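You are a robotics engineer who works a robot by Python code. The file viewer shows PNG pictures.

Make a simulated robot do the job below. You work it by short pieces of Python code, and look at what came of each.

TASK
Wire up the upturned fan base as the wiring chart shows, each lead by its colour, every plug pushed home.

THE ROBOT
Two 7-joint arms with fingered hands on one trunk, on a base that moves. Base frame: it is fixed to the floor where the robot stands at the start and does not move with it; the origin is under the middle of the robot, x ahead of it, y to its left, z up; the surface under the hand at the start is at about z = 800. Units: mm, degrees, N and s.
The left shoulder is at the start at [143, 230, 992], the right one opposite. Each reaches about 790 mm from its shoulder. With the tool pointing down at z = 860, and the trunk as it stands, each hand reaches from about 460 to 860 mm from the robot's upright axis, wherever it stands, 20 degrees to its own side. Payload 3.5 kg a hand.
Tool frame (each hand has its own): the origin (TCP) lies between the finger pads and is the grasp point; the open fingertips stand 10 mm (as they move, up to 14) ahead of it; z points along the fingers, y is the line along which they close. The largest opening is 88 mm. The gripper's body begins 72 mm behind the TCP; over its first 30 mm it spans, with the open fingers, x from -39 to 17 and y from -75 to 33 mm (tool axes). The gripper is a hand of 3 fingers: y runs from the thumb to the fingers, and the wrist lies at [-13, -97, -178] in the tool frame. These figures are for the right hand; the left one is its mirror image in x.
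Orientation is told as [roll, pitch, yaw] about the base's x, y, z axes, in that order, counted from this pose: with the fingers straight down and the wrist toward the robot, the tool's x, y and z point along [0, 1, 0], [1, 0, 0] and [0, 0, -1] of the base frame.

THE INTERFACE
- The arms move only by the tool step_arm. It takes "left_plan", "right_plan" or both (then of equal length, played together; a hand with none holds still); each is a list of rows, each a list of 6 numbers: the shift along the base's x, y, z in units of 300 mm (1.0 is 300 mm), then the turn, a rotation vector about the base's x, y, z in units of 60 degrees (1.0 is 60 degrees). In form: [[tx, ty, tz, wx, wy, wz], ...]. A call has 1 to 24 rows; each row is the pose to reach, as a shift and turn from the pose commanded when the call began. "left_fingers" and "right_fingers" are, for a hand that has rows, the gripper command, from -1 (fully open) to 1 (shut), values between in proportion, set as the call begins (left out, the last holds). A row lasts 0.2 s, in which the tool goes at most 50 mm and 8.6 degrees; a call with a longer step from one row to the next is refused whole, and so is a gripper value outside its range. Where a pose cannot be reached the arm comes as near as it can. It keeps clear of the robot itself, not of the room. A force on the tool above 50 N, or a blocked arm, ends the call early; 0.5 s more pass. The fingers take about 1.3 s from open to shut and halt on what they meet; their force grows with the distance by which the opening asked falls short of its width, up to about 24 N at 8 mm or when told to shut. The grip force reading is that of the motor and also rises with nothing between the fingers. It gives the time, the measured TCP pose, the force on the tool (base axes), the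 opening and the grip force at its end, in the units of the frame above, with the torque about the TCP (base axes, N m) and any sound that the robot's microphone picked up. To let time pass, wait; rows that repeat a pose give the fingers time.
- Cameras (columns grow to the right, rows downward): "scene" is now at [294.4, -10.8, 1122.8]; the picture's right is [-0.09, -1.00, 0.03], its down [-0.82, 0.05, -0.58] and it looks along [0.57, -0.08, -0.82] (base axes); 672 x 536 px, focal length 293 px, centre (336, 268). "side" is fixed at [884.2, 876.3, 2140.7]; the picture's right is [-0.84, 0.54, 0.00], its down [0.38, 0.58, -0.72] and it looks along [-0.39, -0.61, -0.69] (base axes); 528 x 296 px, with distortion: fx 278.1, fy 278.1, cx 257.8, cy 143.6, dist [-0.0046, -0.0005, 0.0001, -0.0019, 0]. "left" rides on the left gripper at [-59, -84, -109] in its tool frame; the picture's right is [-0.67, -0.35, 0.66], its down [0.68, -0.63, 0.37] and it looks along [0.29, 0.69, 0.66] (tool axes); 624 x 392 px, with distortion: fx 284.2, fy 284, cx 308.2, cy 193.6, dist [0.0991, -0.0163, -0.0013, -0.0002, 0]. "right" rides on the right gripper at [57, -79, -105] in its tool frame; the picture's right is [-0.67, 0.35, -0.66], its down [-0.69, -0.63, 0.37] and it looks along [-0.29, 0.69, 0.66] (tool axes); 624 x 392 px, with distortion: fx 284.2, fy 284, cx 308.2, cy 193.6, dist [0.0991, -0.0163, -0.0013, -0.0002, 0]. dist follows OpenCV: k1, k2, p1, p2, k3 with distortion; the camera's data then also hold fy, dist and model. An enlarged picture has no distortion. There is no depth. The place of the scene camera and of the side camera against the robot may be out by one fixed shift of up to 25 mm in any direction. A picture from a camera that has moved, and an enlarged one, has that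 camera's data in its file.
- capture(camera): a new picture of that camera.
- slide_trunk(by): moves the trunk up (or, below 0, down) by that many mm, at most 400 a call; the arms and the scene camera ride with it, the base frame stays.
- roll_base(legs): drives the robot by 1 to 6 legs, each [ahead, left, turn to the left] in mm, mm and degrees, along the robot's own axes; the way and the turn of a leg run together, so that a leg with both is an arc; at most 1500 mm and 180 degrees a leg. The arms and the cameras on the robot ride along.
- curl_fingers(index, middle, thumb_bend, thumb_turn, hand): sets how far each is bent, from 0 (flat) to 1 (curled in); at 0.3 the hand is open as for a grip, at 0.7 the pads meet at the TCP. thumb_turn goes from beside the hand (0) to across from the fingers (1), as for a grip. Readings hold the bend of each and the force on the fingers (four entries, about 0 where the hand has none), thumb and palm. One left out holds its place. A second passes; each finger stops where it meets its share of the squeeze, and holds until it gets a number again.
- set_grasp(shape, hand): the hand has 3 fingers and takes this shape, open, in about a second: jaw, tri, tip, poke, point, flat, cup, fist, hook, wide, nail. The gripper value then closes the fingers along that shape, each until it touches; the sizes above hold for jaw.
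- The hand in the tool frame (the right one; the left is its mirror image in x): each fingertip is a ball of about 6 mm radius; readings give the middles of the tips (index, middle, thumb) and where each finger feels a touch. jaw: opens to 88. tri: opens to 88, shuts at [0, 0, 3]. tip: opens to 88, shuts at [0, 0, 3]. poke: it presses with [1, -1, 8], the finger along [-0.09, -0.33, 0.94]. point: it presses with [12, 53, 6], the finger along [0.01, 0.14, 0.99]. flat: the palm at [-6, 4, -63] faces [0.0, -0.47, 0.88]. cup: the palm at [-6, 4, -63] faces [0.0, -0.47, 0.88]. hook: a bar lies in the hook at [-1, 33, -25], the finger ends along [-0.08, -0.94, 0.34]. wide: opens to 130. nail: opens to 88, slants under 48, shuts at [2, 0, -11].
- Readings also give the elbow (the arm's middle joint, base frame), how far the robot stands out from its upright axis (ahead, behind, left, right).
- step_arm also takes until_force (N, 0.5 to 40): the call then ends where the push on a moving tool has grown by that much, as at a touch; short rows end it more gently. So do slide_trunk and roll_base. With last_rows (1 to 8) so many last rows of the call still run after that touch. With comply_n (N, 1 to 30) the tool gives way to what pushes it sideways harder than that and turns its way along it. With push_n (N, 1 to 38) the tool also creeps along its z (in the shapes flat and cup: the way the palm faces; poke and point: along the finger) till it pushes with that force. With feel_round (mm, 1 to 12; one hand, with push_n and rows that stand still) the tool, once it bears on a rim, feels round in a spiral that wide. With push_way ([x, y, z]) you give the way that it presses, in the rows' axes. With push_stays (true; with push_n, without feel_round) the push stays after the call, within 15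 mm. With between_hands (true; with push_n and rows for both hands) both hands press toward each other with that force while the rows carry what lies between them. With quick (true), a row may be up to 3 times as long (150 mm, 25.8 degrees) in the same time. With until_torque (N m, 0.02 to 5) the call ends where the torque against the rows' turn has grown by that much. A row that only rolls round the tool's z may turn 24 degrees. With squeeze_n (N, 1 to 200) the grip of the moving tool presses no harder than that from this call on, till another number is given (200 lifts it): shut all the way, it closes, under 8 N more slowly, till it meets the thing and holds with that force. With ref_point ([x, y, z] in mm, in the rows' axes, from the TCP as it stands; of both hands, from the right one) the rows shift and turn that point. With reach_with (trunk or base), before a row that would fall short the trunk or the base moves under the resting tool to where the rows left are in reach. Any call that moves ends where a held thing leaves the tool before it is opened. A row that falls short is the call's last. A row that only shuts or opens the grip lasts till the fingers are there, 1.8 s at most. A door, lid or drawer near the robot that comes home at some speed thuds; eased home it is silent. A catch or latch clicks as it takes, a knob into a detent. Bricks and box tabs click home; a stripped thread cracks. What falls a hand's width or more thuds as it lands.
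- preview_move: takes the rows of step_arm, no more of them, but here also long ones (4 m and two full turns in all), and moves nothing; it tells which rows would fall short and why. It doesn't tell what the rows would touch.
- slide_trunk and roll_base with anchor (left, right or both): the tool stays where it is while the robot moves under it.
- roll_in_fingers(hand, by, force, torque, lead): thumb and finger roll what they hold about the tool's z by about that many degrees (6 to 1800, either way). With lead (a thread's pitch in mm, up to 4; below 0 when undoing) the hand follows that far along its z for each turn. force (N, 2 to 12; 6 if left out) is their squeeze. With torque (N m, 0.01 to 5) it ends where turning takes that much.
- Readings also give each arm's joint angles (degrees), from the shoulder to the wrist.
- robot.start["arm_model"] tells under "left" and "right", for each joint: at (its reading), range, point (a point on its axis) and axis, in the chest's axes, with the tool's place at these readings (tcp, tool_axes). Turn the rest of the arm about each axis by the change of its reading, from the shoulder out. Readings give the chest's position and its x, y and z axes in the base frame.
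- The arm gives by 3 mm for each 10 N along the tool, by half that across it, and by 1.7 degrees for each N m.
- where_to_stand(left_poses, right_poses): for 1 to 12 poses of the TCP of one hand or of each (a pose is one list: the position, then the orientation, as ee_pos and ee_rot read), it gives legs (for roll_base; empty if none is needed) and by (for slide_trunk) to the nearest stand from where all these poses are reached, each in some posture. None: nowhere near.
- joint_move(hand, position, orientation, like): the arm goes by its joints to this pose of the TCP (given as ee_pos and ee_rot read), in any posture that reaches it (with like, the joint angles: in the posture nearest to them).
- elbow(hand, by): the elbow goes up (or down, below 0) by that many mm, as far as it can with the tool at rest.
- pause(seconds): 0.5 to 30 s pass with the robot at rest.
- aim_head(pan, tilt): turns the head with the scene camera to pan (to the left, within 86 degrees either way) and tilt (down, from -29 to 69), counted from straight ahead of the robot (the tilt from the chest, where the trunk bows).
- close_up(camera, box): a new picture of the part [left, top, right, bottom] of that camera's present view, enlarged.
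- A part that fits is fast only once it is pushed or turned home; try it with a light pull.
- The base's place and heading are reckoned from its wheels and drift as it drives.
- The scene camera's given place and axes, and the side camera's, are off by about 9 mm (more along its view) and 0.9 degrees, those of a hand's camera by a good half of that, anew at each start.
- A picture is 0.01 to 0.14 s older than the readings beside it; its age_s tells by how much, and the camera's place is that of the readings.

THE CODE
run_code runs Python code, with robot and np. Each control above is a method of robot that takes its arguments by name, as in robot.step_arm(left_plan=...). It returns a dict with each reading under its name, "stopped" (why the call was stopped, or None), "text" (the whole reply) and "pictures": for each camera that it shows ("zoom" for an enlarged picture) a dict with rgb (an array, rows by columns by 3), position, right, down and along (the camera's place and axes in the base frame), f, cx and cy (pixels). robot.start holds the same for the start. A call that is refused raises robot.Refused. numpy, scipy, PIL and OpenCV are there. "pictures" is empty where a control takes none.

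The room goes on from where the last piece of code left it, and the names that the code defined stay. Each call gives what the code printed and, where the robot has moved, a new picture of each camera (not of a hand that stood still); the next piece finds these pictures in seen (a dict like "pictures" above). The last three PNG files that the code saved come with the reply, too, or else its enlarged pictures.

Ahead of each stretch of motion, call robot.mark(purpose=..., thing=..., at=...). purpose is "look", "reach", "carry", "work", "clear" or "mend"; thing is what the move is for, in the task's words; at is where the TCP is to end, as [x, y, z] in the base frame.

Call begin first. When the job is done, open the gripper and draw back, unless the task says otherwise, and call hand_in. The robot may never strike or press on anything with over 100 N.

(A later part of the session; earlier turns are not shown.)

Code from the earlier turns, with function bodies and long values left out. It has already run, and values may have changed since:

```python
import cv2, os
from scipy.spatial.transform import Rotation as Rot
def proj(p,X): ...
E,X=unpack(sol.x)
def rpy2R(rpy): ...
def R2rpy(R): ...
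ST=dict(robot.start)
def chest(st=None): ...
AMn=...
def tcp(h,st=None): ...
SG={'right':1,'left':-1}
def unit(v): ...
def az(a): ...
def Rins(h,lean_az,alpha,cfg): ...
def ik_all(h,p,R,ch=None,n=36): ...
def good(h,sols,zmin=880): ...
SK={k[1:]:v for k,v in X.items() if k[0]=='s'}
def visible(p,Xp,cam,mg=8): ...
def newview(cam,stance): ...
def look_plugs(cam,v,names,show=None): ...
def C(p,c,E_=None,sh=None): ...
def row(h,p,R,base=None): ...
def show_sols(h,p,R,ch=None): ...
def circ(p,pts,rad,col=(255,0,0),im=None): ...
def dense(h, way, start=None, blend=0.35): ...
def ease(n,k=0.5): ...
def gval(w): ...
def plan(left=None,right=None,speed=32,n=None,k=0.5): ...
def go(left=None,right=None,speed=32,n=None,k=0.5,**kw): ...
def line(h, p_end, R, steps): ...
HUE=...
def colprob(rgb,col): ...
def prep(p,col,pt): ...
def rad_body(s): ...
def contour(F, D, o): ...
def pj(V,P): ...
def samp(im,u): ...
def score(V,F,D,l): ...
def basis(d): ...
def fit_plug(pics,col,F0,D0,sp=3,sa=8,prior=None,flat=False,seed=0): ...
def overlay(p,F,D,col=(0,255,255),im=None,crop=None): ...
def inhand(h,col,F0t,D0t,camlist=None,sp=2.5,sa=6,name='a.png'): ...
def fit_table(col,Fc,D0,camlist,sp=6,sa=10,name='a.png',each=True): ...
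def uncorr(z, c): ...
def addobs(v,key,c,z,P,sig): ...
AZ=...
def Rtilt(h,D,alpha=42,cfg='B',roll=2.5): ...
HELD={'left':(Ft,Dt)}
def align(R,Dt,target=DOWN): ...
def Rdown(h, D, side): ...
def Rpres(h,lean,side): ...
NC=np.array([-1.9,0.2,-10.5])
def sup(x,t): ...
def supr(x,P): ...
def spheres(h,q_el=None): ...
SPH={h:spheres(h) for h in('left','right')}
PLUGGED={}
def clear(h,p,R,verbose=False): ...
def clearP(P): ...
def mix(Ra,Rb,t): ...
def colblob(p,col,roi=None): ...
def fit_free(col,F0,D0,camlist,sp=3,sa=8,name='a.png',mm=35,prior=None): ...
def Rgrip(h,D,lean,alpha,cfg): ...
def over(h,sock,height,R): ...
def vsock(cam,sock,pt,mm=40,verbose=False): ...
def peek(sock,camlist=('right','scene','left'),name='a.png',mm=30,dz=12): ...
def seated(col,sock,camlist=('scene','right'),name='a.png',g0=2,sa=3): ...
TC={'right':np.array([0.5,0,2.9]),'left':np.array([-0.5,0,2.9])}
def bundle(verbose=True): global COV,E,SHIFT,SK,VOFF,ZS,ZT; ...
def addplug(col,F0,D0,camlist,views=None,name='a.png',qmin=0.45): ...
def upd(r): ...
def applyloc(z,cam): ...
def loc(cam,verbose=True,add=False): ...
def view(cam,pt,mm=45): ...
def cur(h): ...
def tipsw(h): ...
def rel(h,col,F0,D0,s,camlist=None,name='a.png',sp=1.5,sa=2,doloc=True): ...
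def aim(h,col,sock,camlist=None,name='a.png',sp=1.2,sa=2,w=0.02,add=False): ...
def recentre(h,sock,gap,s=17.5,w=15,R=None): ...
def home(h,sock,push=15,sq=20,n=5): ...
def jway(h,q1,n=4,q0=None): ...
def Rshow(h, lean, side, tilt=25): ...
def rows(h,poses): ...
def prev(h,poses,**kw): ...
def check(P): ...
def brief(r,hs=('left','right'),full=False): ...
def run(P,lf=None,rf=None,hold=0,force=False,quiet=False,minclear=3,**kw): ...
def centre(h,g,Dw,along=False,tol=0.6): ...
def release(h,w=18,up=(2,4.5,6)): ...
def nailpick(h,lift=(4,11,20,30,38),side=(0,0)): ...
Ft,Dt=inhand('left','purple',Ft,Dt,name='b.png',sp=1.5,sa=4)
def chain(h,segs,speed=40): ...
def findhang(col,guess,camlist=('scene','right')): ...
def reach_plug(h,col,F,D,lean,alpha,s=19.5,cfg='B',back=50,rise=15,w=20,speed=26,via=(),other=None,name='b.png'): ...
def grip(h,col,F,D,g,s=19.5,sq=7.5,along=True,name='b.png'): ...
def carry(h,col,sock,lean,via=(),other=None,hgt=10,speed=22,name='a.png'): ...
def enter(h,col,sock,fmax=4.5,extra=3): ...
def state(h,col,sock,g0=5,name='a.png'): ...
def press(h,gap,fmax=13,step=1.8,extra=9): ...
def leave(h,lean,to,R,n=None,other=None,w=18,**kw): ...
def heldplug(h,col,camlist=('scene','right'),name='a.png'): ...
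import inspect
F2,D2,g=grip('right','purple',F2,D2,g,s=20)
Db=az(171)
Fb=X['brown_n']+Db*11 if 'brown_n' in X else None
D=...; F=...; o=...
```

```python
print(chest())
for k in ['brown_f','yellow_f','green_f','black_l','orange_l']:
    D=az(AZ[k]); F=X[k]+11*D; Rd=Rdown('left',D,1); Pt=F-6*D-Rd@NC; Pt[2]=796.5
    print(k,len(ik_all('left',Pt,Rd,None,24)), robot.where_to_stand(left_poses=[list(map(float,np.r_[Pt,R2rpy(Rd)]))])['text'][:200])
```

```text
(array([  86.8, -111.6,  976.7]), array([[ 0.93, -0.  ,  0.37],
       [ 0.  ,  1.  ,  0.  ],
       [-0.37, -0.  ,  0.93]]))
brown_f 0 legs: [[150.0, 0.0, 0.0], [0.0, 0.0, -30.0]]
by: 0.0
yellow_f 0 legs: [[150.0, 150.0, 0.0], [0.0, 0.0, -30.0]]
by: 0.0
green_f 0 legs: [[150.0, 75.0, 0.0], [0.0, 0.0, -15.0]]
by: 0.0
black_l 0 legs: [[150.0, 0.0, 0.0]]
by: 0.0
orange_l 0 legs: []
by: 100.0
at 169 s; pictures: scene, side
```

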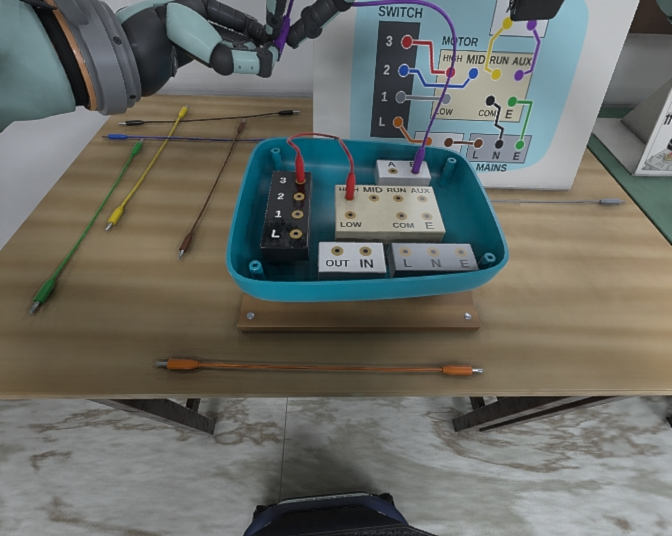

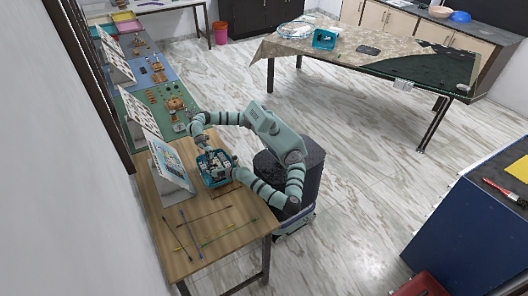

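```python
F,D=o_=(np.array([531.05,57.99,804.49]),az(170.5))
Rd=Rdown('left',D,1)
for ay in(0,10,20,-10):
    s=''
    for ax_ in(0,5,10,-5,-10):
        R=Rd@Rot.from_rotvec(np.radians([ax_,ay,0])).as_matrix(); Pt=F-6*D-R@NC; Pt[2]-=-2.5-0 if False else 0; Pt[2]+=2.5
        s+=f' {ax_}:{clear("left",Pt,R)}'
    print(ay,s)
for lean in(95,115,135,150,165):
    R=Rins('left',lean,96,'B'); print('lean',lean)
    for P in([560,55,1190],[565,-95,1012]):
        so=[o for o in good('left',ik_all('left',P,R,None,24)) if o[0][5]>0]
        print('  ',P,clear('left',P,R),[(np.round(o[0]).astype(int).tolist(),round(o[1])) for o in sorted(so,key=lambda o:-o[1])[:1]])
P_,rad_,nm_=SPH['left']; print([(n,np.round(p).tolist(),r) for n,p,r in zip(nm_,P_,rad_)][:60])
```

```text
0  0:(-10.7, 'rim', 'cam') 5:(-2.1, 'rim', 'cam') 10:(7.3, 'rim', 'cam') -5:(-18.6, 'rim', 'cam') -10:(-35.6, 'blocks', 'cam')
10  0:(-11.0, 'rim', 'cam') 5:(-2.8, 'rim', 'cam') 10:(5.9, 'rim', 'cam') -5:(-18.3, 'rim', 'cam') -10:(-46.8, 'blocks', 'cam')
20  0:(-8.2, 'rim', 'cam') 5:(-0.9, 'rim', 'cam') 10:(7.2, 'rim', 'cam') -5:(-15.1, 'rim', 'cam') -10:(-26.7, 'blocks', 'cam')
-10  0:(-9.5, 'rim', 'cam') 5:(0.6, 'rim', 'cam') 10:(11.7, 'rim', 'cam') -5:(-17.8, 'rim', 'cam') -10:(-27.1, 'blocks', 'cam')
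lean 95
   [560, 55, 1190] (277.9, 'rim', 'cam') [([108, 62, -42, 54, -46, 128, -16], 36)]
   [565, -95, 1012] (58.4, 'rim', 'cam') [([100, 55, -66, 74, -26, 97, -30], 67)]
lean 115
   [560, 55, 1190] (287.5, 'rim', 'cam') [([95, 74, -33, 78, -33, 90, 4], 66)]
   [565, -95, 1012] (62.9, 'rim', 'cam') [([85, 62, -48, 96, -25, 60, -9], 48)]
lean 135
   [560, 55, 1190] (282.7, 'rim', 'finger') [([82, 82, -20, 98, -34, 58, 24], 46)]
   [565, -95, 1012] (62.8, 'rim', 'cam') [([83, 70, -49, 115, -15, 23, 1], 29)]
lean 150
   [560, 55, 1190] (277.4, 'rim', 'finger') [([74, 86, -12, 110, -49, 39, 49], 34)]
   [565, -95, 1012] (55.1, 'rim', 'cam') [([111, 78, -84, 126, 111, 18, -115], 18)]
lean 165
   [560, 55, 1190] (270.3, 'rim', 'palm') [([75, 89, -10, 121, -89, 31, 94], 23)]
   [565, -95, 1012] (40.5, 'rim', 'cam') [([123, 74, -94, 134, 148, 43, -159], 10)]
[('wrist', [13.0, -97.0, -178.0], np.float64(52.0)), ('wrist', [13.0, -76.0, -150.0], np.float64(42.0)), ('ring', [39.0, -62.0, -132.0], np.float64(11.0)), ('ring', [36.0, -73.0, -124.0], np.float64(11.0)), ('ring', [26.0, -80.0, -118.0], np.float64(11.0)), ('ring', [13.0, -83.0, -116.0], np.float64(11.0)), ('ring', [0.0, -80.0, -118.0], np.float64(11.0)), ('ring', [-10.0, -73.0, -124.0], np.float64(11.0)), ('ring', [-13.0, -62.0, -132.0], np.float64(11.0)), ('ring', [-10.0, -52.0, -139.0], np.float64(11.0)), ('ring', [-0.0, -44.0, -145.0], np.float64(11.0)), ('ring', [13.0, -41.0, -147.0], np.float64(11.0)), ('ring', [26.0, -44.0, -145.0], np.float64(11.0)), ('ring', [36.0, -52.0, -139.0], np.float64(11.0)), ('ring', [39.0, -54.0, -120.0], np.float64(11.0)), ('ring', [36.0, -64.0, -113.0], np.float64(11.0)), ('ring', [26.0, -72.0, -107.0], np.float64(11.0)), ('ring', [13.0, -75.0, -105.0], np.float64(11.0)), ('ring', [0.0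, -72.0, -107.0], np.float64(11.0)), ('ring', [-10.0, -64.0, -113.0], np.float64(11.0)), ('ring', [-13.0, -54.0, -120.0], np.float64(11.0)), ('ring', [-10.0, -43.0, -128.0], np.float64(11.0)), ('ring', [-0.0, -36.0, -134.0], np.float64(11.0)), ('ring', [13.0, -33.0, -136.0], np.float64(11.0)), ('ring', [26.0, -36.0, -134.0], np.float64(11.0)), ('ring', [36.0, -43.0, -128.0], np.float64(11.0)), ('palm', [10.0, -35.0, -98.0], np.float64(24.0)), ('palm', [6.0, -10.0, -85.0], np.float64(20.0)), ('palm', [12.0, 15.0, -78.0], np.float64(14.0)), ('palm', [-6.0, 15.0, -78.0], np.float64(14.0)), ('thumb', [-8.0, -35.0, -62.0], np.float64(17.0)), ('thumb', [-4.0, -40.0, -42.0], np.float64(13.0)), ('cam', [-59.0, -84.0, -105.0], np.float64(21.0)), ('cam', [-35.0, -80.0, -120.0], np.float64(10.0)), ('finger', [-4.0, 32.0, -50.0], np.float64(9.0)), ('finger', [12.0, 30.0, -50.0], np.float64(9.0))]
at 169 s; pictures: none, as the robot has not moved
```

```python
F,D=(np.array([531.05,57.99,804.49]),az(170.5))
Rd=Rdown('left',D,-1); Ph=F-6*D-Rd@NC; Ph[2]=830
robot.mark(purpose='clear',thing='purple lead',at=[float(v) for v in Ph])
p0,R0=cur('left'); bk=-R0[:,2]
r=run({'left':[(p0+bk*s+[0,0,-0.15*s],R0) for s in(0,1,5,14,26)]},lf=gval(20))
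HELD.pop('left')
Ft,Dt=inhand('right','purple',*HELD['right'],sp=1.5,sa=5); HELD['right']=(Ft,Dt)
print('axis',Ft+Dt*(2.9-Ft[2])/Dt[2]); print(ST['right_touch'] if 'right_touch' in ST else '')
so=[o for o in good('left',ik_all('left',Ph,Rd,None,24)) if o[0][5]>0]; q1=max(so,key=lambda o:o[1])[0]; print(q1)
for p,R in jway('left',q1,5): print(p,R2rpy(R),clear('left',p,R))
```

```text
Traceback (most recent call last):
  File "code110", line 5, in <module>
    r=run({'left':[(p0+bk*s+[0,0,-0.15*s],R0) for s in(0,1,5,14,26)]},lf=gval(20))
  File "code83", line 37, in run
    r=upd(robot.step_arm(**a,**kw))
          ~~~~~~~~~~~~~~^^^^^^^^^^
Refused: row 1 steps farther than a row can; nothing moved
at 169 s; pictures: scene, side
```

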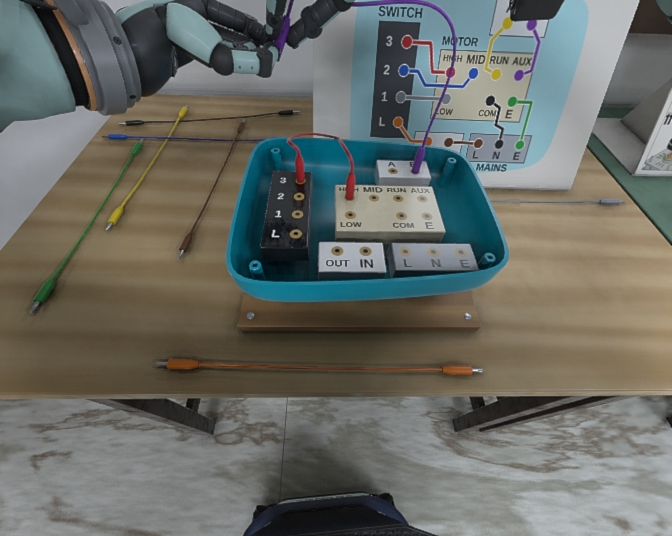

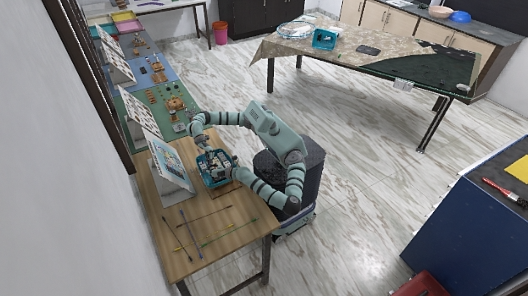

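```python
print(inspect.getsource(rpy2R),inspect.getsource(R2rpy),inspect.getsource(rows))
import types,builtins
def names(co):
    s=set()
    import dis
    for i in dis.get_instructions(co):
        if i.opname in('LOAD_GLOBAL',): s.add(i.argval)
    for c in co.co_consts:
        if isinstance(c,types.CodeType): s|=names(c)
    return s
G_=set()
for n_,f_ in list(globals().items()):
    if isinstance(f_,types.FunctionType) and f_.__code__.co_filename.startswith('code'): G_|=names(f_.__code__)
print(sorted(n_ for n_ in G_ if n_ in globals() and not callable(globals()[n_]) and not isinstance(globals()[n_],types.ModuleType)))
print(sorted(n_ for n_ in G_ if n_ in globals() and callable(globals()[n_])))
```

```text
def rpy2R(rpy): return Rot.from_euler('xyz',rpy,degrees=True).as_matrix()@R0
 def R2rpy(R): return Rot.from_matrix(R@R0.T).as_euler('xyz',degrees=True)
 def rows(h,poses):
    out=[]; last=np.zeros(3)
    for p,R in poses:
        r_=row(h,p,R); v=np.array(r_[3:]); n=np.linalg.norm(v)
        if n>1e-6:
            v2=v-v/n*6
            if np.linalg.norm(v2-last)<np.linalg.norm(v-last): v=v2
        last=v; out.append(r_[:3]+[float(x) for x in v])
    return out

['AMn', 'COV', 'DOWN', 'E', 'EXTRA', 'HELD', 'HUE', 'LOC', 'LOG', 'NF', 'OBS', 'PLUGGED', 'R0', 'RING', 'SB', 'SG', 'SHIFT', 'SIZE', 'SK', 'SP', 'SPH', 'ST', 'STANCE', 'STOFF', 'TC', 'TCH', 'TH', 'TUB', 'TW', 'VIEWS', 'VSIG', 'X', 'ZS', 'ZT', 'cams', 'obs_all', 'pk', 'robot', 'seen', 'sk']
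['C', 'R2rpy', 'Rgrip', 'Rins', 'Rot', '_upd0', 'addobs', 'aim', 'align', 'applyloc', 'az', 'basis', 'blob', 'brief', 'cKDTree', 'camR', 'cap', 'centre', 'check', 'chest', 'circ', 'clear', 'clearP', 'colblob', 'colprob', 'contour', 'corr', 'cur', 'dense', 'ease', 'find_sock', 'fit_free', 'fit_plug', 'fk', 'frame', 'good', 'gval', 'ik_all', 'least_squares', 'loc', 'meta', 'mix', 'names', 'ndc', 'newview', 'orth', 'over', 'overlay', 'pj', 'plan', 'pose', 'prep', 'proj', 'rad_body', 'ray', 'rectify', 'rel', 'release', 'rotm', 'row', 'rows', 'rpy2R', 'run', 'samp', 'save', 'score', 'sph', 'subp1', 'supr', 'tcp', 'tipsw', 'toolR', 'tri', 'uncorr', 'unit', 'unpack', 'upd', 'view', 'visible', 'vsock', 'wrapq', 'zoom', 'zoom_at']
at 169 s; pictures: none, as the robot has not moved
```

```python
R0=np.array([[0,1,0],[1,0,0],[0,0,-1.]])
_RZ=R0.copy()
def rpy2R(rpy): return Rot.from_euler('xyz',rpy,degrees=True).as_matrix()@_RZ
def R2rpy(R): return Rot.from_matrix(R@_RZ.T).as_euler('xyz',degrees=True)
def letgo(h='left',w=20,dist=(0,1,5,14,26),dn=0.15):
    p0,Ra=cur(h); bk=-Ra[:,2]
    r=run({h:[(p0+bk*s+[0,0,-dn*s],Ra) for s in dist]},**{h[0]+'f':gval(w)}); HELD.pop(h,None); return r
print(cur('left'),np.round(rows('left',[cur('left')]),4))
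assert np.abs(rows('left',[cur('left')])).max()<0.02
robot.mark(purpose='clear',thing='purple lead',at=[float(v) for v in Ph])
letgo()
Ft,Dt=inhand('right','purple',*HELD['right'],sp=1.5,sa=5); HELD['right']=(Ft,Dt)
print('axis',Ft+Dt*(2.9-Ft[2])/Dt[2])
so=[o for o in good('left',ik_all('left',Ph,Rd,None,24)) if o[0][5]>0]; q1=max(so,key=lambda o:o[1])[0]; print(q1)
for p,R in jway('left',q1,5): print(p,R2rpy(R),clear('left',p,R))
```

```text
(array([ 565.1,  -94.5, 1011.7]), array([[-0.02,  1.  ,  0.05],
       [ 0.26,  0.05, -0.97],
       [-0.97, -0.01, -0.26]])) [[0. 0. 0. 0. 0. 0.]]
t=171.7 L: pos [564.8, -70.0, 1014.8] F [-0.4, -0.1, -0.7] T [0.03, 0.0, 0.02] w 20.1 gf 0.0 tips [-1.6, 15.6, -10.3] [-1.5, -17.6, -11.3] ff [0.0, 0.1, 0.0, 0.1] q [98, 81, -59, 126, -136, 30, -54]
  >> right_touch: [[-0.3, 2.5, 4.3], -, [0.0, -5.7, 2.1]]
in hand: front [ 4.29 -2.72 21.74] dir [ 0.32 -0.06  0.95] alpha 18.4 q [0.79, 0.78] | world tip [565.12 -82.6  996.07] dir [-0.    0.4  -0.92]
axis [-1.98 -1.55  2.9 ]
[ 77.04  66.5  -39.51  99.07 -97.44  97.17  98.42]
[611.46 -37.81 995.34] [-92.09  42.79  17.4 ] (74.6, 'rim', 'finger')
[643.89   2.19 947.58] [-108.28   85.86   27.2 ] (69.1, 'rim', 'finger')
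[640.2   38.25 886.02] [  56.76   53.5  -138.98] (65.6, 'table', 'finger')
[598.99  59.31 834.78] [  33.59   19.44 -122.77] (52.3, 'table', 'finger')
[537.75  63.85 816.48] [  0.   -0.  -99.5] (45.5, 'table', 'thumb')
at 172 s; pictures: scene, left, side, a.png
```

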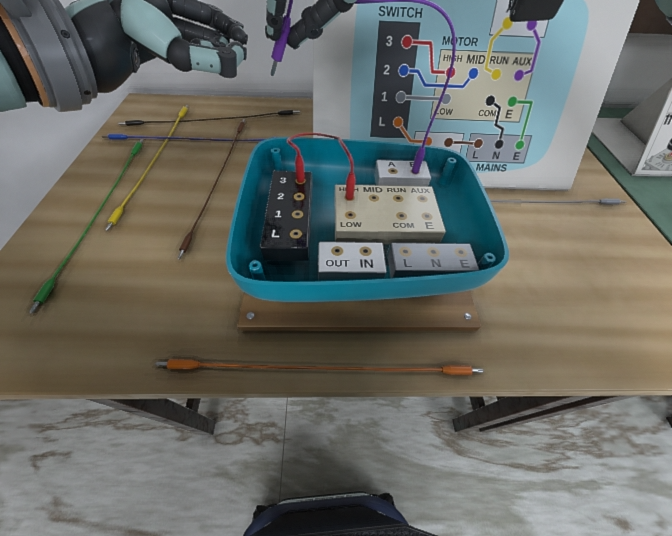

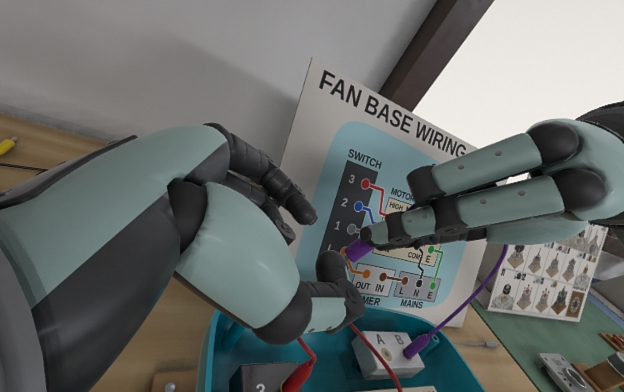

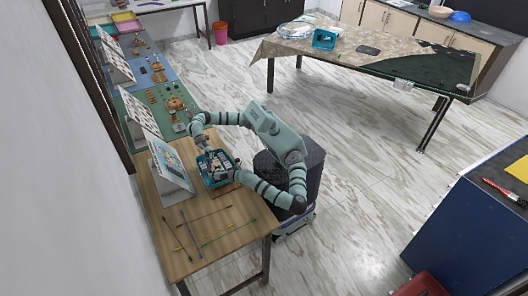

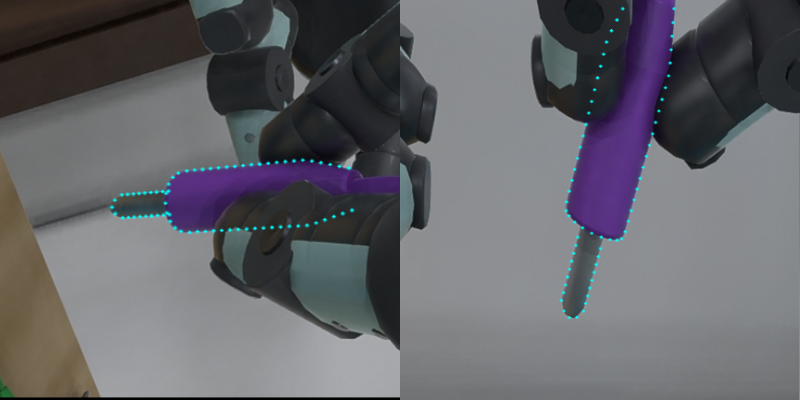

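```python
jw=jway('left',q1,5)
Lw=[([590,-20,1005],jw[0][1]),([600,20,975],jw[1][1]),([590,48,930],jw[2][1]),([562,57,885],jw[3][1]),(Ph+[0,0,8],Rd),(Ph,Rd)]
Ft,Dt=HELD['right']
for lean in(-140,-150,-160,-170):
    Ri=align(Rins('right',lean,18.4,'B'),Dt); P_=over('right','AUX',-14,Ri)
    so=[o for o in good('right',ik_all('right',P_,Ri,None,24)) if o[0][5]>0]
    print(lean,clear('right',P_,Ri),[(np.round(o[0]).astype(int).tolist(),round(o[1])) for o in sorted(so,key=lambda o:-o[1])[:1]])
print(check({'left':chain('left',[Lw])}))
```

```text
-140 (41.1, 'rim', 'thumb') [([104, 74, -62, 103, -69, 88, 70], 41)]
-150 (39.9, 'rim', 'thumb') [([102, 77, -61, 108, -70, 79, 84], 36)]
-160 (39.3, 'rim', 'thumb') [([102, 79, -60, 113, -73, 71, 99], 31)]
-170 (39.4, 'rim', 'thumb') [([102, 81, -60, 117, -79, 65, 115], 27)]
every row is in reach
at 172 s; pictures: scene, side
```

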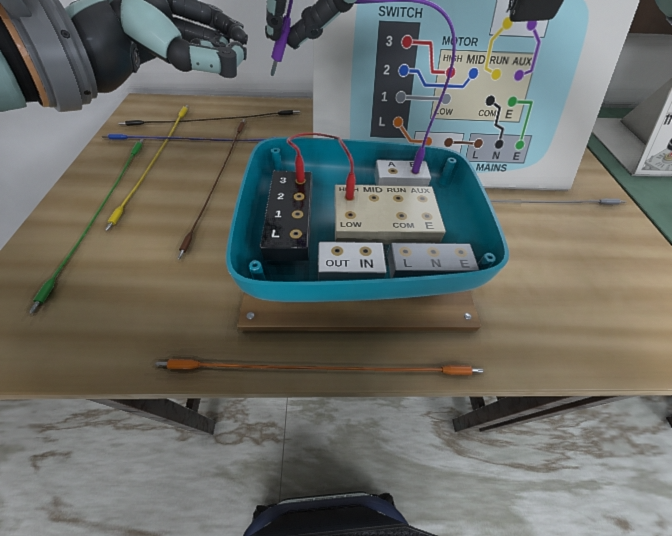

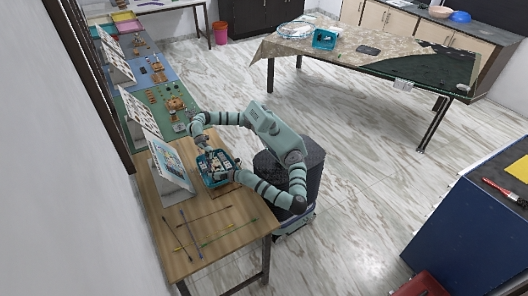

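```python
T,Dd=carry('right','purple','AUX',-150,via=[(595,-195,1065),(585,-285,1015),(525,-258,985)],other={'left':Lw},speed=26)
```

```text
t=182.3 L: pos [540.7, 58.6, 830.5] F [0.0, 0.8, 0.7] T [0.02, 0.03, -0.02] w 20.1 gf 0.1 tips [-1.6, 15.6, -10.3] [-1.5, -17.6, -11.3] ff [0.1, 0.1, 0.0, 0.0] q [83, 69, -46, 99, -92, 93, 100]
 R: pos [509.1, -230.1, 944.7] F [0.0, -1.0, 0.6] T [0.0, 0.0, -0.04] w 1.6 gf 7.3 tips [1.5, 6.2, 3.5] [0.0, -10.5, 1.1] ff [8.2, 0.1, 8.2, 0.1] q [100, 75, -51, 107, -74, 86, 87]
  >> right_touch: [[0.5, 2.4, 3.8], -, [-0.2, -6.4, 3.1]]
 loc right 10 sockets: shift [ 0.28  0.14 -0.56] turn [ 0.07  0.05 -0.04]
 loc scene 14 sockets: shift [-0.06  0.06  0.  ] turn [-0.01  0.01  0.01]
tip - socket [-0.53 -0.64  8.83] dir [ 0.01 -0.01 -1.  ] tilt 0.9 q [0.73, 0.54] in hand [ 5.66 -2.52 20.31] [ 0.32 -0.08  0.95]
at 182 s; pictures: scene, right, left, side, a.png
```

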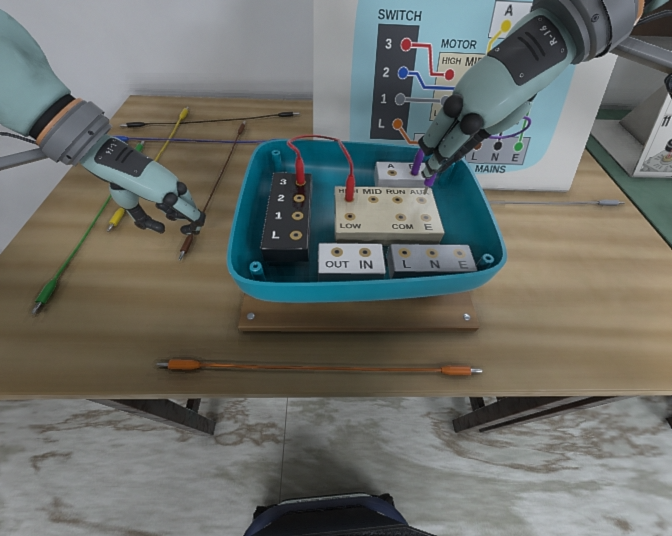

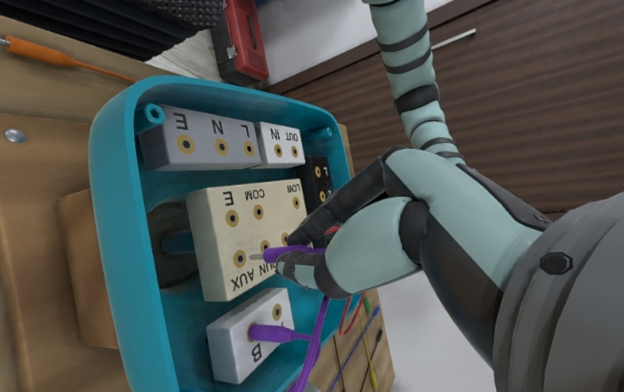

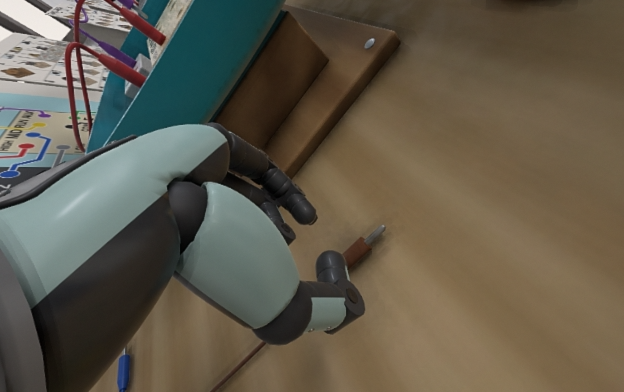

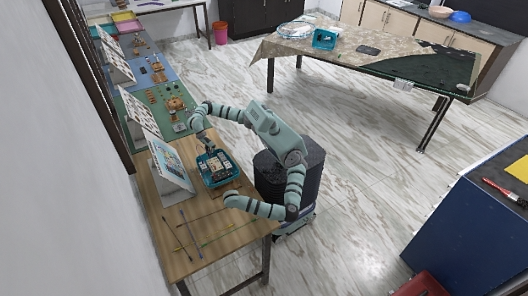

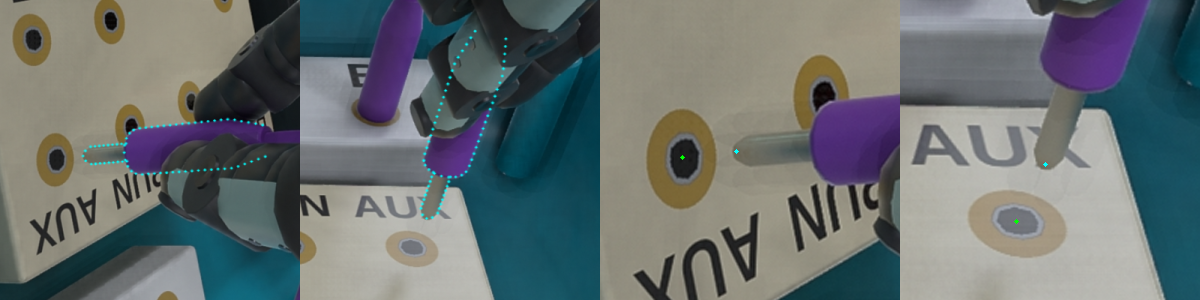

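```python
r=enter('right','purple','AUX'); Fs,Ds,g,s_=state('right','purple','AUX')
```

```text
t=185.1 R: pos [509.0, -229.1, 926.0] F [1.1, -0.1, 0.4] T [0.03, 0.01, 0.05] w 1.7 gf 8.0 tips [1.5, 6.2, 3.5] [-1.4, -10.3, 2.4] ff [8.2, 0.0, 8.7, 0.0] q [98, 75, -52, 108, -74, 84, 87]
  >> right_touch: [[-0.2, 1.6, 3.9], -, [-1.2, -6.1, 3.0]] | stopped in row 12 (right hand): the force on the tool changed by as much as was asked; the commanded pose now 
AUX gap 5.5 side [-0.12  0.18] tilt 1.5 | axis in pinch [-0.64 -2.01] s 18.1 [0.66, 0.44]
at 185 s; pictures: scene, right, side, a.png
```

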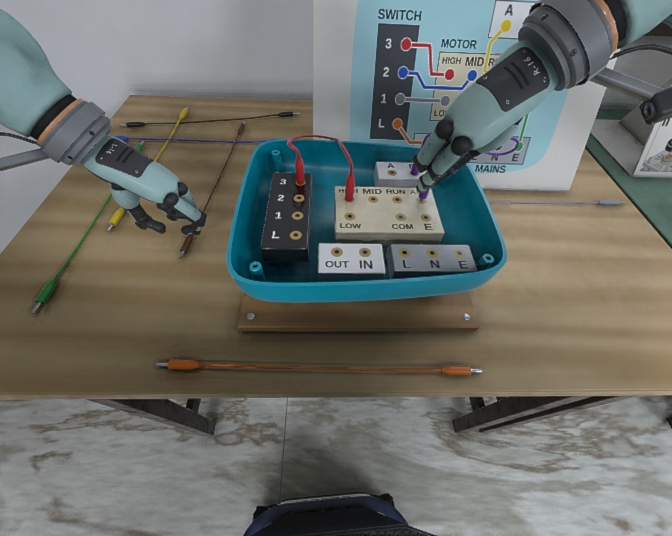

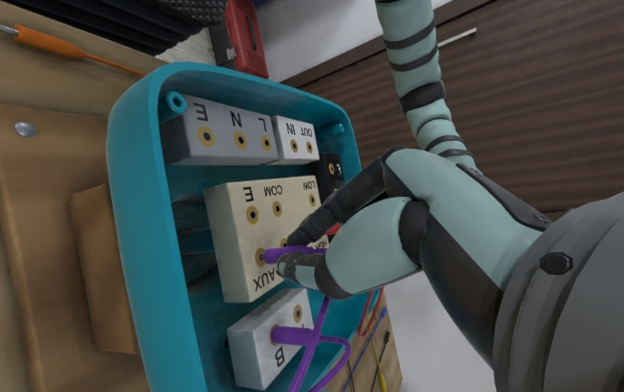

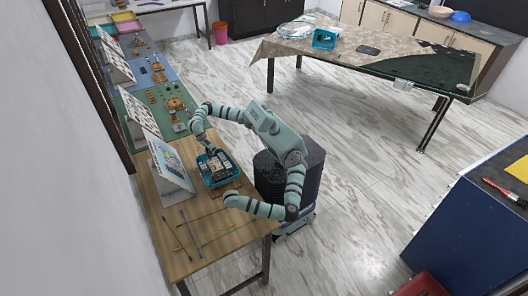

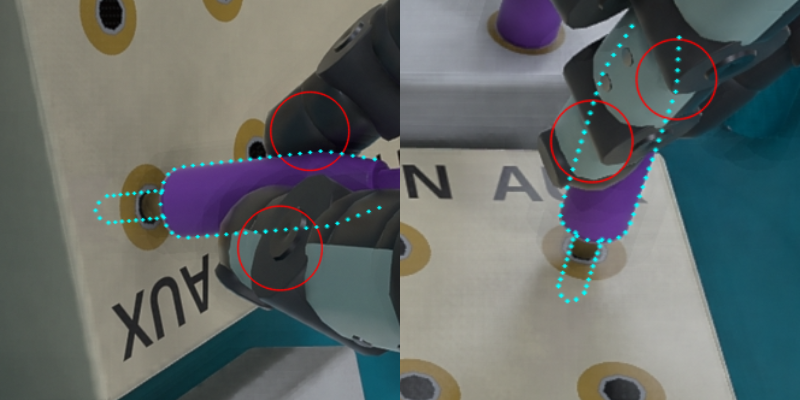

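```python
r=press('right',5.5); Fs,Ds,g,s_=state('right','purple','AUX',1)
```

```text
t=187.0 R: pos [509.0, -228.6, 917.7] F [-1.3, -1.2, 13.3] T [-0.01, -0.03, -0.02] w 2.2 gf 7.3 tips [1.5, 5.5, 3.5] [-1.7, -10.6, 1.8] ff [9.4, 0.0, 10.8, 0.0] q [96, 75, -52, 108, -74, 82, 87]
  >> right_touch: [[0.2, 2.2, 4.7], -, [-2.0, -6.0, 2.4]] | heard: snap
AUX gap 0.2 side [-0.09  0.1 ] tilt 3.0 | axis in pinch [-1.37 -2.96] s 15.3 [0.6, 0.3]
at 187 s; pictures: scene, right, side, a.png
```

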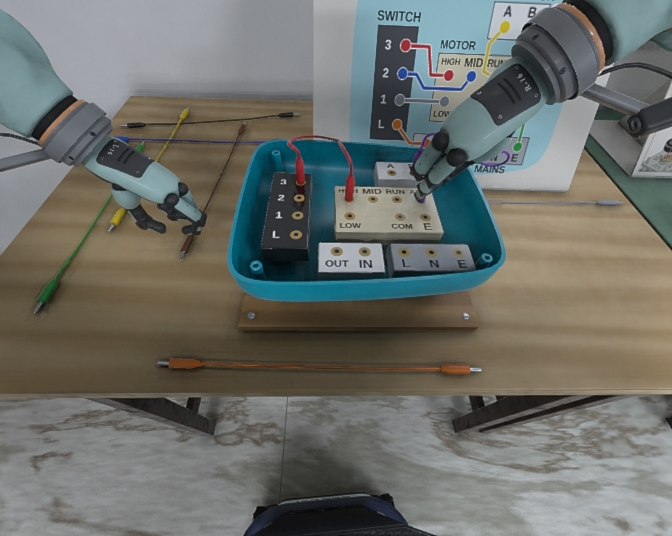

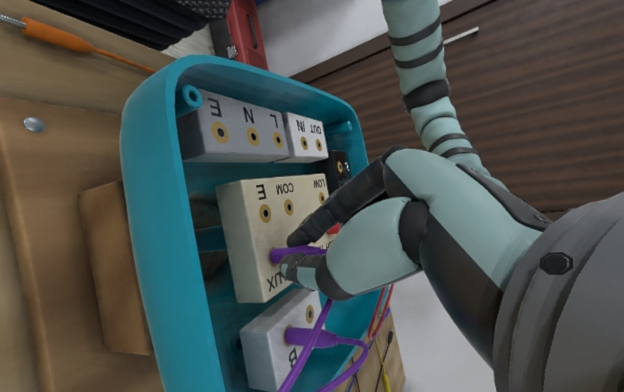

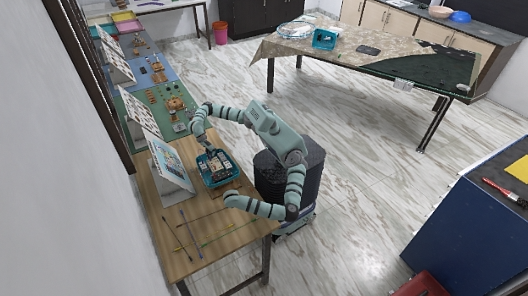

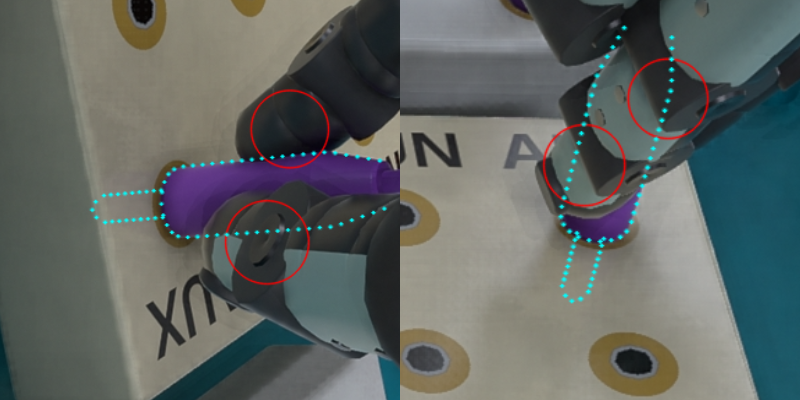

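```python
PLUGGED['AUX']='purple'
print(HUE)
loc('scene',False)
o=fit_table('brown',np.array([531.05,57.99,804.49]),az(170.5),['left','scene'],sp=3,sa=4)
z=o['scene'][3]; lab=cv2.cvtColor(z['rgb'].astype(np.float32)/255,cv2.COLOR_RGB2LAB)
for c in o:
    z=o[c][3]; lab=cv2.cvtColor(z['rgb'].astype(np.float32)/255,cv2.COLOR_RGB2LAB); F,D=o[c][:2]
    for off in(0,3,6,9,20,-6):
        u=proj(z,F-D*5+np.cross(D,[0,0,1])*off)[0].astype(int); v=lab[u[1]-2:u[1]+3,u[0]-2:u[0]+3].mean((0,1)); print(c,off,v,np.degrees(np.arctan2(v[2],v[1])).round(),np.hypot(v[1],v[2]).round(1))
```

```text
{'red': (22, 14, 18), 'orange': (52, 12, 30), 'yellow': (92, 12, 30), 'green': (142, 18, 16), 'blue': (283, 18, 16), 'purple': (315, 16, 20), 'brown': (45, 16, 10)}
brown left [531.43  58.42 804.49] az 172.5 [0.36]
brown scene [531.12  58.   804.49] az 170.3 [0.47]
left 0 [25.55 12.   15.41] 52.0 19.5
left 3 [21.48 11.55 16.38] 55.0 20.0
left 6 [9.51 2.55 7.05] 70.0 7.5
left 9 [41.83  3.44 17.67] 79.0 18.0
left 20 [53.65  2.91 19.77] 82.0 20.0
left -6 [40.68  3.29 15.12] 78.0 15.5
scene 0 [24.61  8.69 10.71] 51.0 13.8
scene 3 [24.22 10.   13.44] 53.0 16.8
scene 6 [38.71  1.28 13.58] 85.0 13.6
scene 9 [42.53  1.56 14.7 ] 84.0 14.8
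scene 20 [48.6   1.41 16.04] 85.0 16.1
scene -6 [8.86 1.14 5.48] 78.0 5.6
at 187 s; pictures: a.png
```

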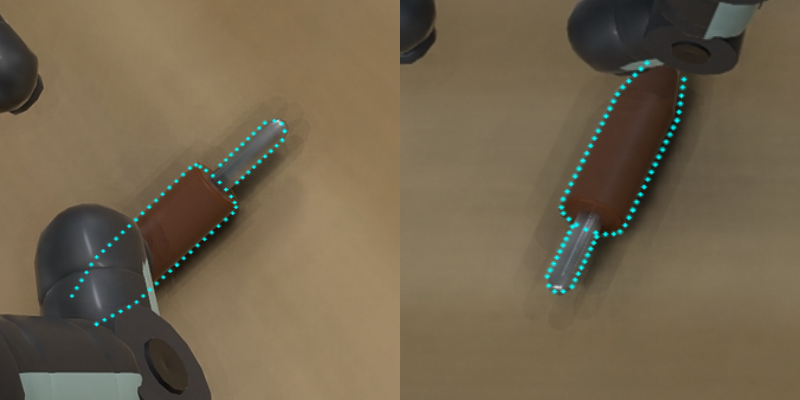

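```python
HUE['brown']=(52,13,10)
F,D=np.array([531.4,58.4,804.5]),az(171)
Rd=Rdown('left',D,-1); Pt=F-6*D-Rd@NC; Pt[2]=796.5
RW=Rins('right',-125,33,'B'); PW=np.array([505,-115,1030.])
robot.mark(purpose='clear',thing='purple lead',at=[float(v) for v in PW])
release('right',18); HELD.pop('right',None)
p0,Ra=cur('right')
robot.mark(purpose='reach',thing='brown lead',at=[float(v) for v in Pt])
r=run(plan(right=[(p0+az(-150)*20+[0,0,25],Ra),(p0+[-25,20,75],mix(Ra,RW,0.5)),(PW,RW)],left=[(Pt+[0,0,14],Rd),(Pt,Rd)],speed=24,k=0.8))
seated('purple','AUX',('scene','right'),g0=0.5)
o=fit_table('brown',F,D,['left'],sp=1.5,sa=3,name='b.png'); p,R=cur('left'); print('grip pt in tool',R.T@(o['left'][0]-6*D-p))
```

```text
t=190.6 L: pos [540.4, 57.2, 798.1] F [0.6, 0.0, 0.4] T [0.0, 0.01, 0.0] w 20.1 gf 0.0 tips [-1.6, 15.6, -10.3] [-1.5, -17.6, -11.3] ff [0.0, 0.0, 0.0, 0.0] q [79, 68, -47, 100, -93, 89, 101]
 R: pos [504.6, -116.4, 1031.2] F [-1.2, 0.3, 0.6] T [-0.04, 0.06, 0.01] w 18.3 gf 0.0 tips [-0.3, 14.2, 3.1] [0.4, -15.2, 4.0] ff [0.0, 0.0, 0.0, 0.0] q [114, 55, -50, 93, -75, 94, 69]
AUX front - socket [ 0.17 -0.    0.18] dir [ 0.03 -0.03 -1.  ] tilt 2.6 [0.8]
brown left [531.37  57.29 804.5 ] az 171.8 [0.67]
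grip pt in tool [-2.9   1.31 -6.42]
at 191 s; pictures: scene, right, left, side, a.png, b.png
```

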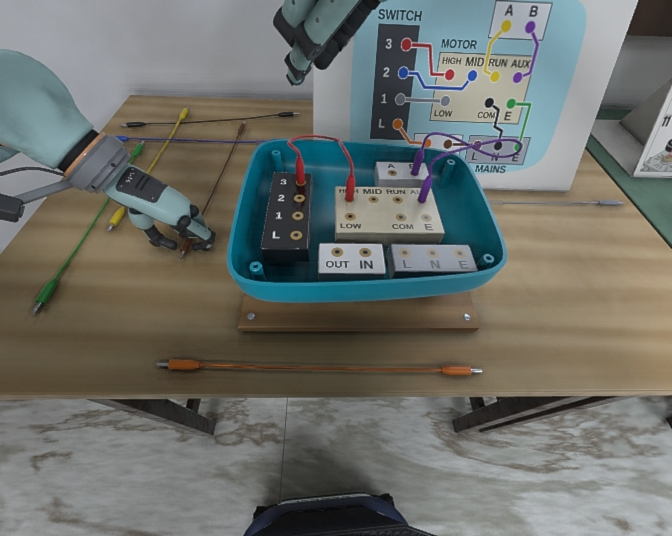

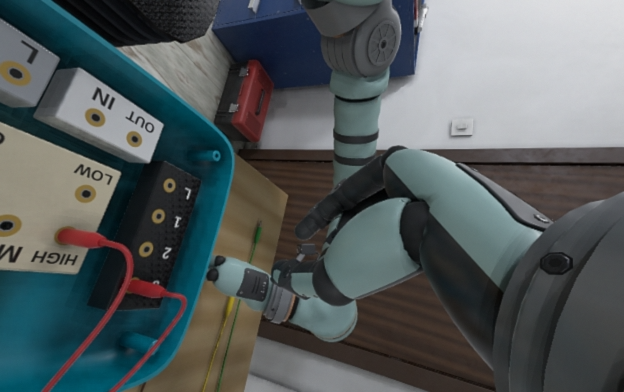

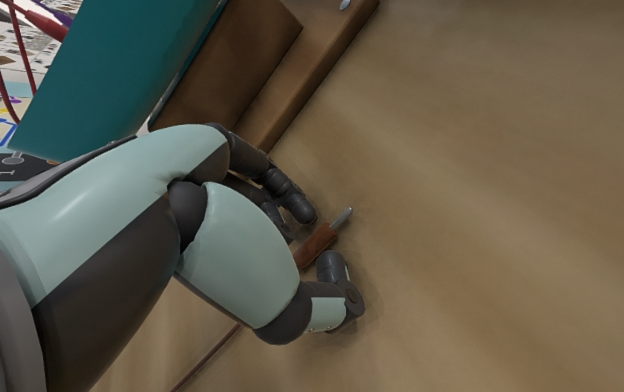

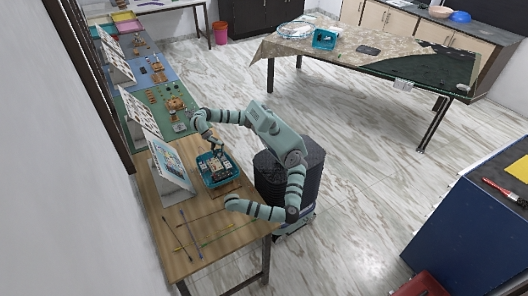

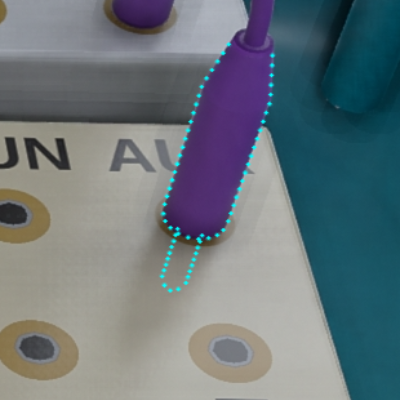

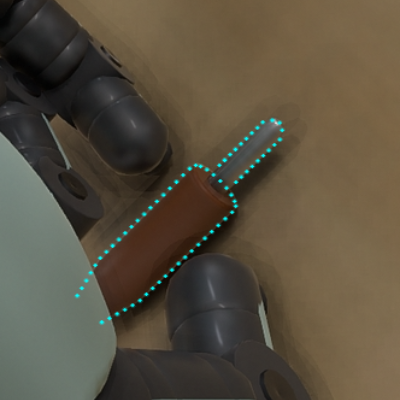

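```python
robot.mark(purpose='carry',thing='brown lead',at=[560.,55.,1190.])
r=nailpick('left')
Ft,Dt=inhand('left','brown',np.array([-8.7,-0.8,-8.5]),np.array([-1,0,0.]),['left','scene'],sp=2,sa=8); HELD['left']=(Ft,Dt)
```

```text
t=191.3 L: pos [540.5, 56.3, 795.4] F [0.1, -1.0, 0.7] T [-0.05, 0.03, -0.01] w 20.5 gf 0.1 tips [-1.6, 15.6, -10.3] [-1.5, -17.6, -11.3] ff [1.4, 0.0, 0.0, 0.1] q [79, 68, -47, 100, -93, 89, 101]
  >> left_mean force: [-0.04, -0.26, 0.95] | left_touch: [[-5.1, 12.9, -4.8], -, -]
t=193.6 L: pos [539.5, 55.1, 793.7] F [-0.7, -0.3, 3.1] T [-0.02, 0.04, 0.01] w 5.3 gf 5.7 tips [-3.7, 5.8, -10.5] [-1.8, -10.2, -11.9] ff [7.0, 0.0, 4.8, 0.0] q [79, 68, -47, 100, -93, 89, 101]
  >> left_mean force: [0.31, -0.28, 4.45] | left_touch: [[-4.4, 5.1, -9.2], -, [-1.8, -6.7, -11.0]]
t=195.0 L: pos [539.9, 55.9, 832.2] F [0.4, 0.0, -0.2] T [-0.02, 0.01, 0.03] w 3.4 gf 10.0 tips [-2.8, 6.7, -10.4] [-1.8, -10.2, -11.9] ff [7.7, 0.0, 7.0, 0.1] q [83, 69, -46, 100, -92, 93, 101]
  >> left_touch: [[-1.8, 1.9, -8.7], -, [-2.0, -6.2, -10.0]]
in hand: front [-8.54 -2.35 -8.09] dir [-1.   -0.03 -0.01] alpha -90.3 q [0.54, 0.49] | world tip [518.04  62.19 840.26] dir [-0.98  0.19  0.  ]
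at 195 s; pictures: scene, left, side, a.png
```

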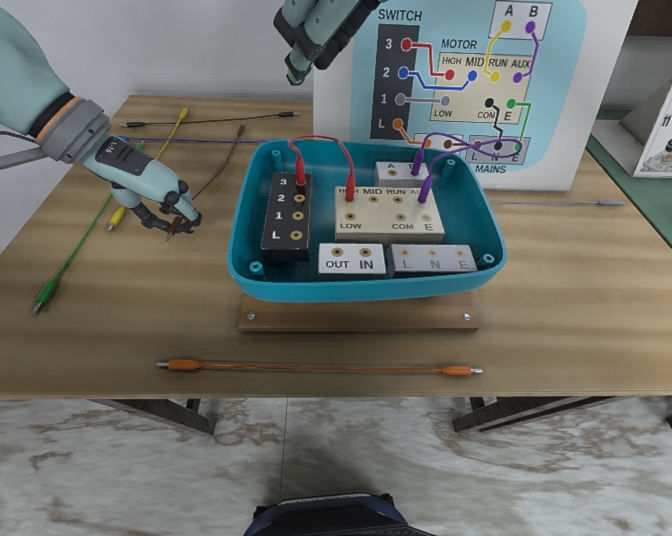

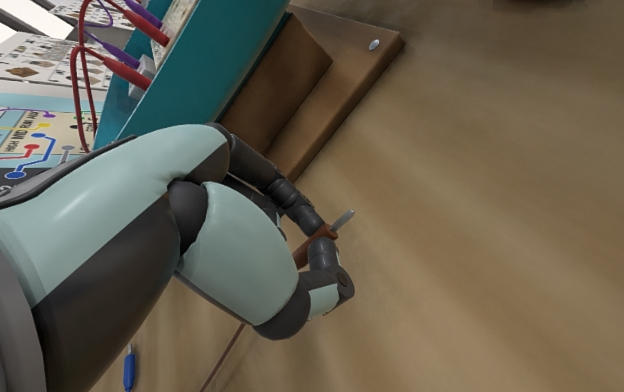

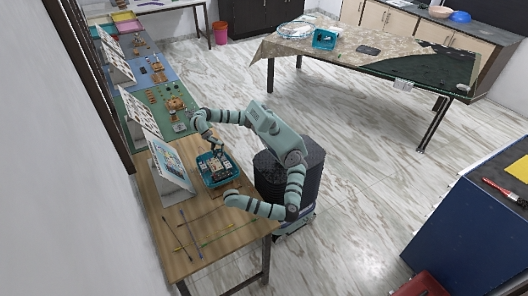

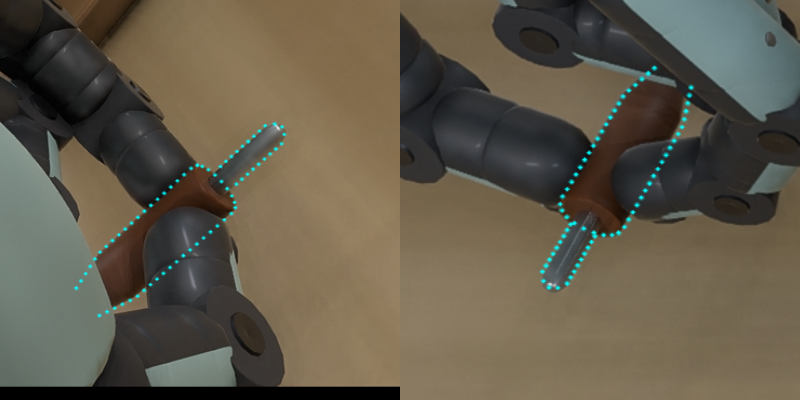

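```python
def best(h,P,R,k=1):
    so=[o for o in good(h,ik_all(h,P,R,None,24)) if o[0][5]>0]
    return [(np.round(o[0]).astype(int).tolist(),round(o[1])) for o in sorted(so,key=lambda o:-o[1])[:k]]
for lean in(90,100,115):
    Rs=Rshow('left',lean,-1,15); print('lean',lean)
    for P_ in([560,55,1190],[520,-50,1012],[480,-50,1012]): print('  ',P_,clear('left',P_,Rs),best('left',P_,Rs))
for sock,al in(('IN',33),('L',19)):
    for lean in(-90,-105,-120,-135,-150):
        Ri=Rins('right',lean,al,'B'); P_=SK[sock]+[0,0,18]; print(sock,lean,clear('right',P_,Ri),best('right',P_,Ri))
for lean in(-110,-125,-140,-160):
    D_=unit([-0.15,0.35,-0.9]); Ri=Rgrip('right',D_,lean,19,'B')
    print('handover',lean,best('right',[520,-55,1030],Ri),best('right',[480,-55,1030],Ri))
```

```text
lean 90
   [560, 55, 1190] (308.1, 'rim', 'thumb') []
   [520, -50, 1012] (101.6, 'rim', 'thumb') [([106, 64, -67, 82, -40, 106, -15], 58)]
   [480, -50, 1012] (101.0, 'rim', 'thumb') [([92, 65, -47, 94, -46, 100, -2], 50)]
lean 100
   [560, 55, 1190] (310.5, 'rim', 'thumb') [([127, 64, -67, 47, -55, 140, -17], 24)]
   [520, -50, 1012] (103.5, 'rim', 'thumb') [([90, 65, -45, 92, -47, 92, 4], 52)]
   [480, -50, 1012] (103.0, 'rim', 'thumb') [([87, 70, -43, 103, -42, 84, 8], 41)]
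lean 115
   [560, 55, 1190] (307.0, 'rim', 'finger') [([112, 72, -44, 67, -53, 109, 14], 55)]
   [520, -50, 1012] (104.0, 'rim', 'finger') [([84, 72, -40, 105, -43, 68, 20], 39)]
   [480, -50, 1012] (104.3, 'rim', 'finger') [([80, 77, -37, 115, -40, 62, 24], 29)]
IN -90 (32.2, 'plugs', 'cam') [([114, 62, -75, 101, -61, 100, 21], 43)]
IN -105 (36.0, 'plugs', 'thumb') [([113, 68, -73, 109, -57, 84, 40], 35)]
IN -120 (38.3, 'blocks', 'thumb') [([112, 73, -72, 117, -57, 69, 59], 27)]
IN -135 (38.3, 'blocks', 'thumb') [([113, 77, -72, 125, -62, 56, 82], 19)]
IN -150 (38.3, 'blocks', 'thumb') [([116, 79, -74, 132, -77, 47, 112], 12)]
L -90 (24.4, 'plugs', 'thumb') [([117, 62, -75, 101, -72, 114, 24], 43)]
L -105 (26.4, 'plugs', 'thumb') [([115, 67, -73, 106, -66, 101, 42], 38)]
L -120 (33.0, 'plugs', 'thumb') [([113, 71, -71, 112, -64, 88, 60], 32)]
L -135 (42.3, 'plugs', 'thumb') [([112, 76, -70, 118, -64, 76, 80], 26)]
L -150 (43.7, 'blocks', 'thumb') [([112, 79, -69, 124, -70, 66, 101], 20)]
handover -110 [([116, 40, -58, 67, -62, 105, 44], 54)] [([107, 40, -44, 81, -71, 101, 57], 63)]
handover -125 [([106, 40, -42, 77, -74, 96, 69], 63)] [([114, 50, -58, 89, -53, 79, 72], 55)]
handover -140 [([104, 43, -42, 85, -76, 83, 90], 59)] [([113, 54, -58, 96, -56, 67, 93], 48)]
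handover -160 [([113, 54, -57, 95, -67, 61, 115], 49)] [([129, 62, -77, 104, -46, 46, 114], 40)]
at 195 s; pictures: none, as the robot has not moved
```

```python
def liftshow(col,Rs,way,to=(560,55,1190),speed=28,other=None):
    p0,Ra=cur('left'); W=[(np.array(p,float),mix(Ra,Rs,t)) for p,t in way]+[(np.array(to,float),Rs)]
    kw={'left':W}; kw.update(other or {})
    return run(plan(**kw,speed=speed,k=0.7))
Rs=Rshow('left',115,-1,15)
r=liftshow('brown',Rs,[((555,58,885),0.15),((590,60,980),0.6),((590,58,1090),1.0)])
print(findhang('brown',np.array([575,30,985.])))
```

```text
t=200.1 L: pos [558.5, 53.5, 1190.8] F [-0.2, 1.2, 0.4] T [-0.01, 0.02, 0.04] w 2.9 gf 10.3 tips [-2.6, 6.3, -11.0] [-3.4, -9.3, -11.0] ff [8.6, 0.1, 7.9, 0.0] q [106, 64, -24, 67, -68, 114, 21]
  >> left_touch: [[-2.3, 2.1, -9.0], -, [-2.5, -6.3, -11.1]]
  scene expected [148.07  87.32] found [139.42  93.26]
  right expected [301.18 328.31] found [302.34 324.35]
(array([573.  ,  38.98, 981.53]), [np.float64(0.6384582100568573), np.float64(0.6384582100569581)])
at 201 s; pictures: scene, left, side
```

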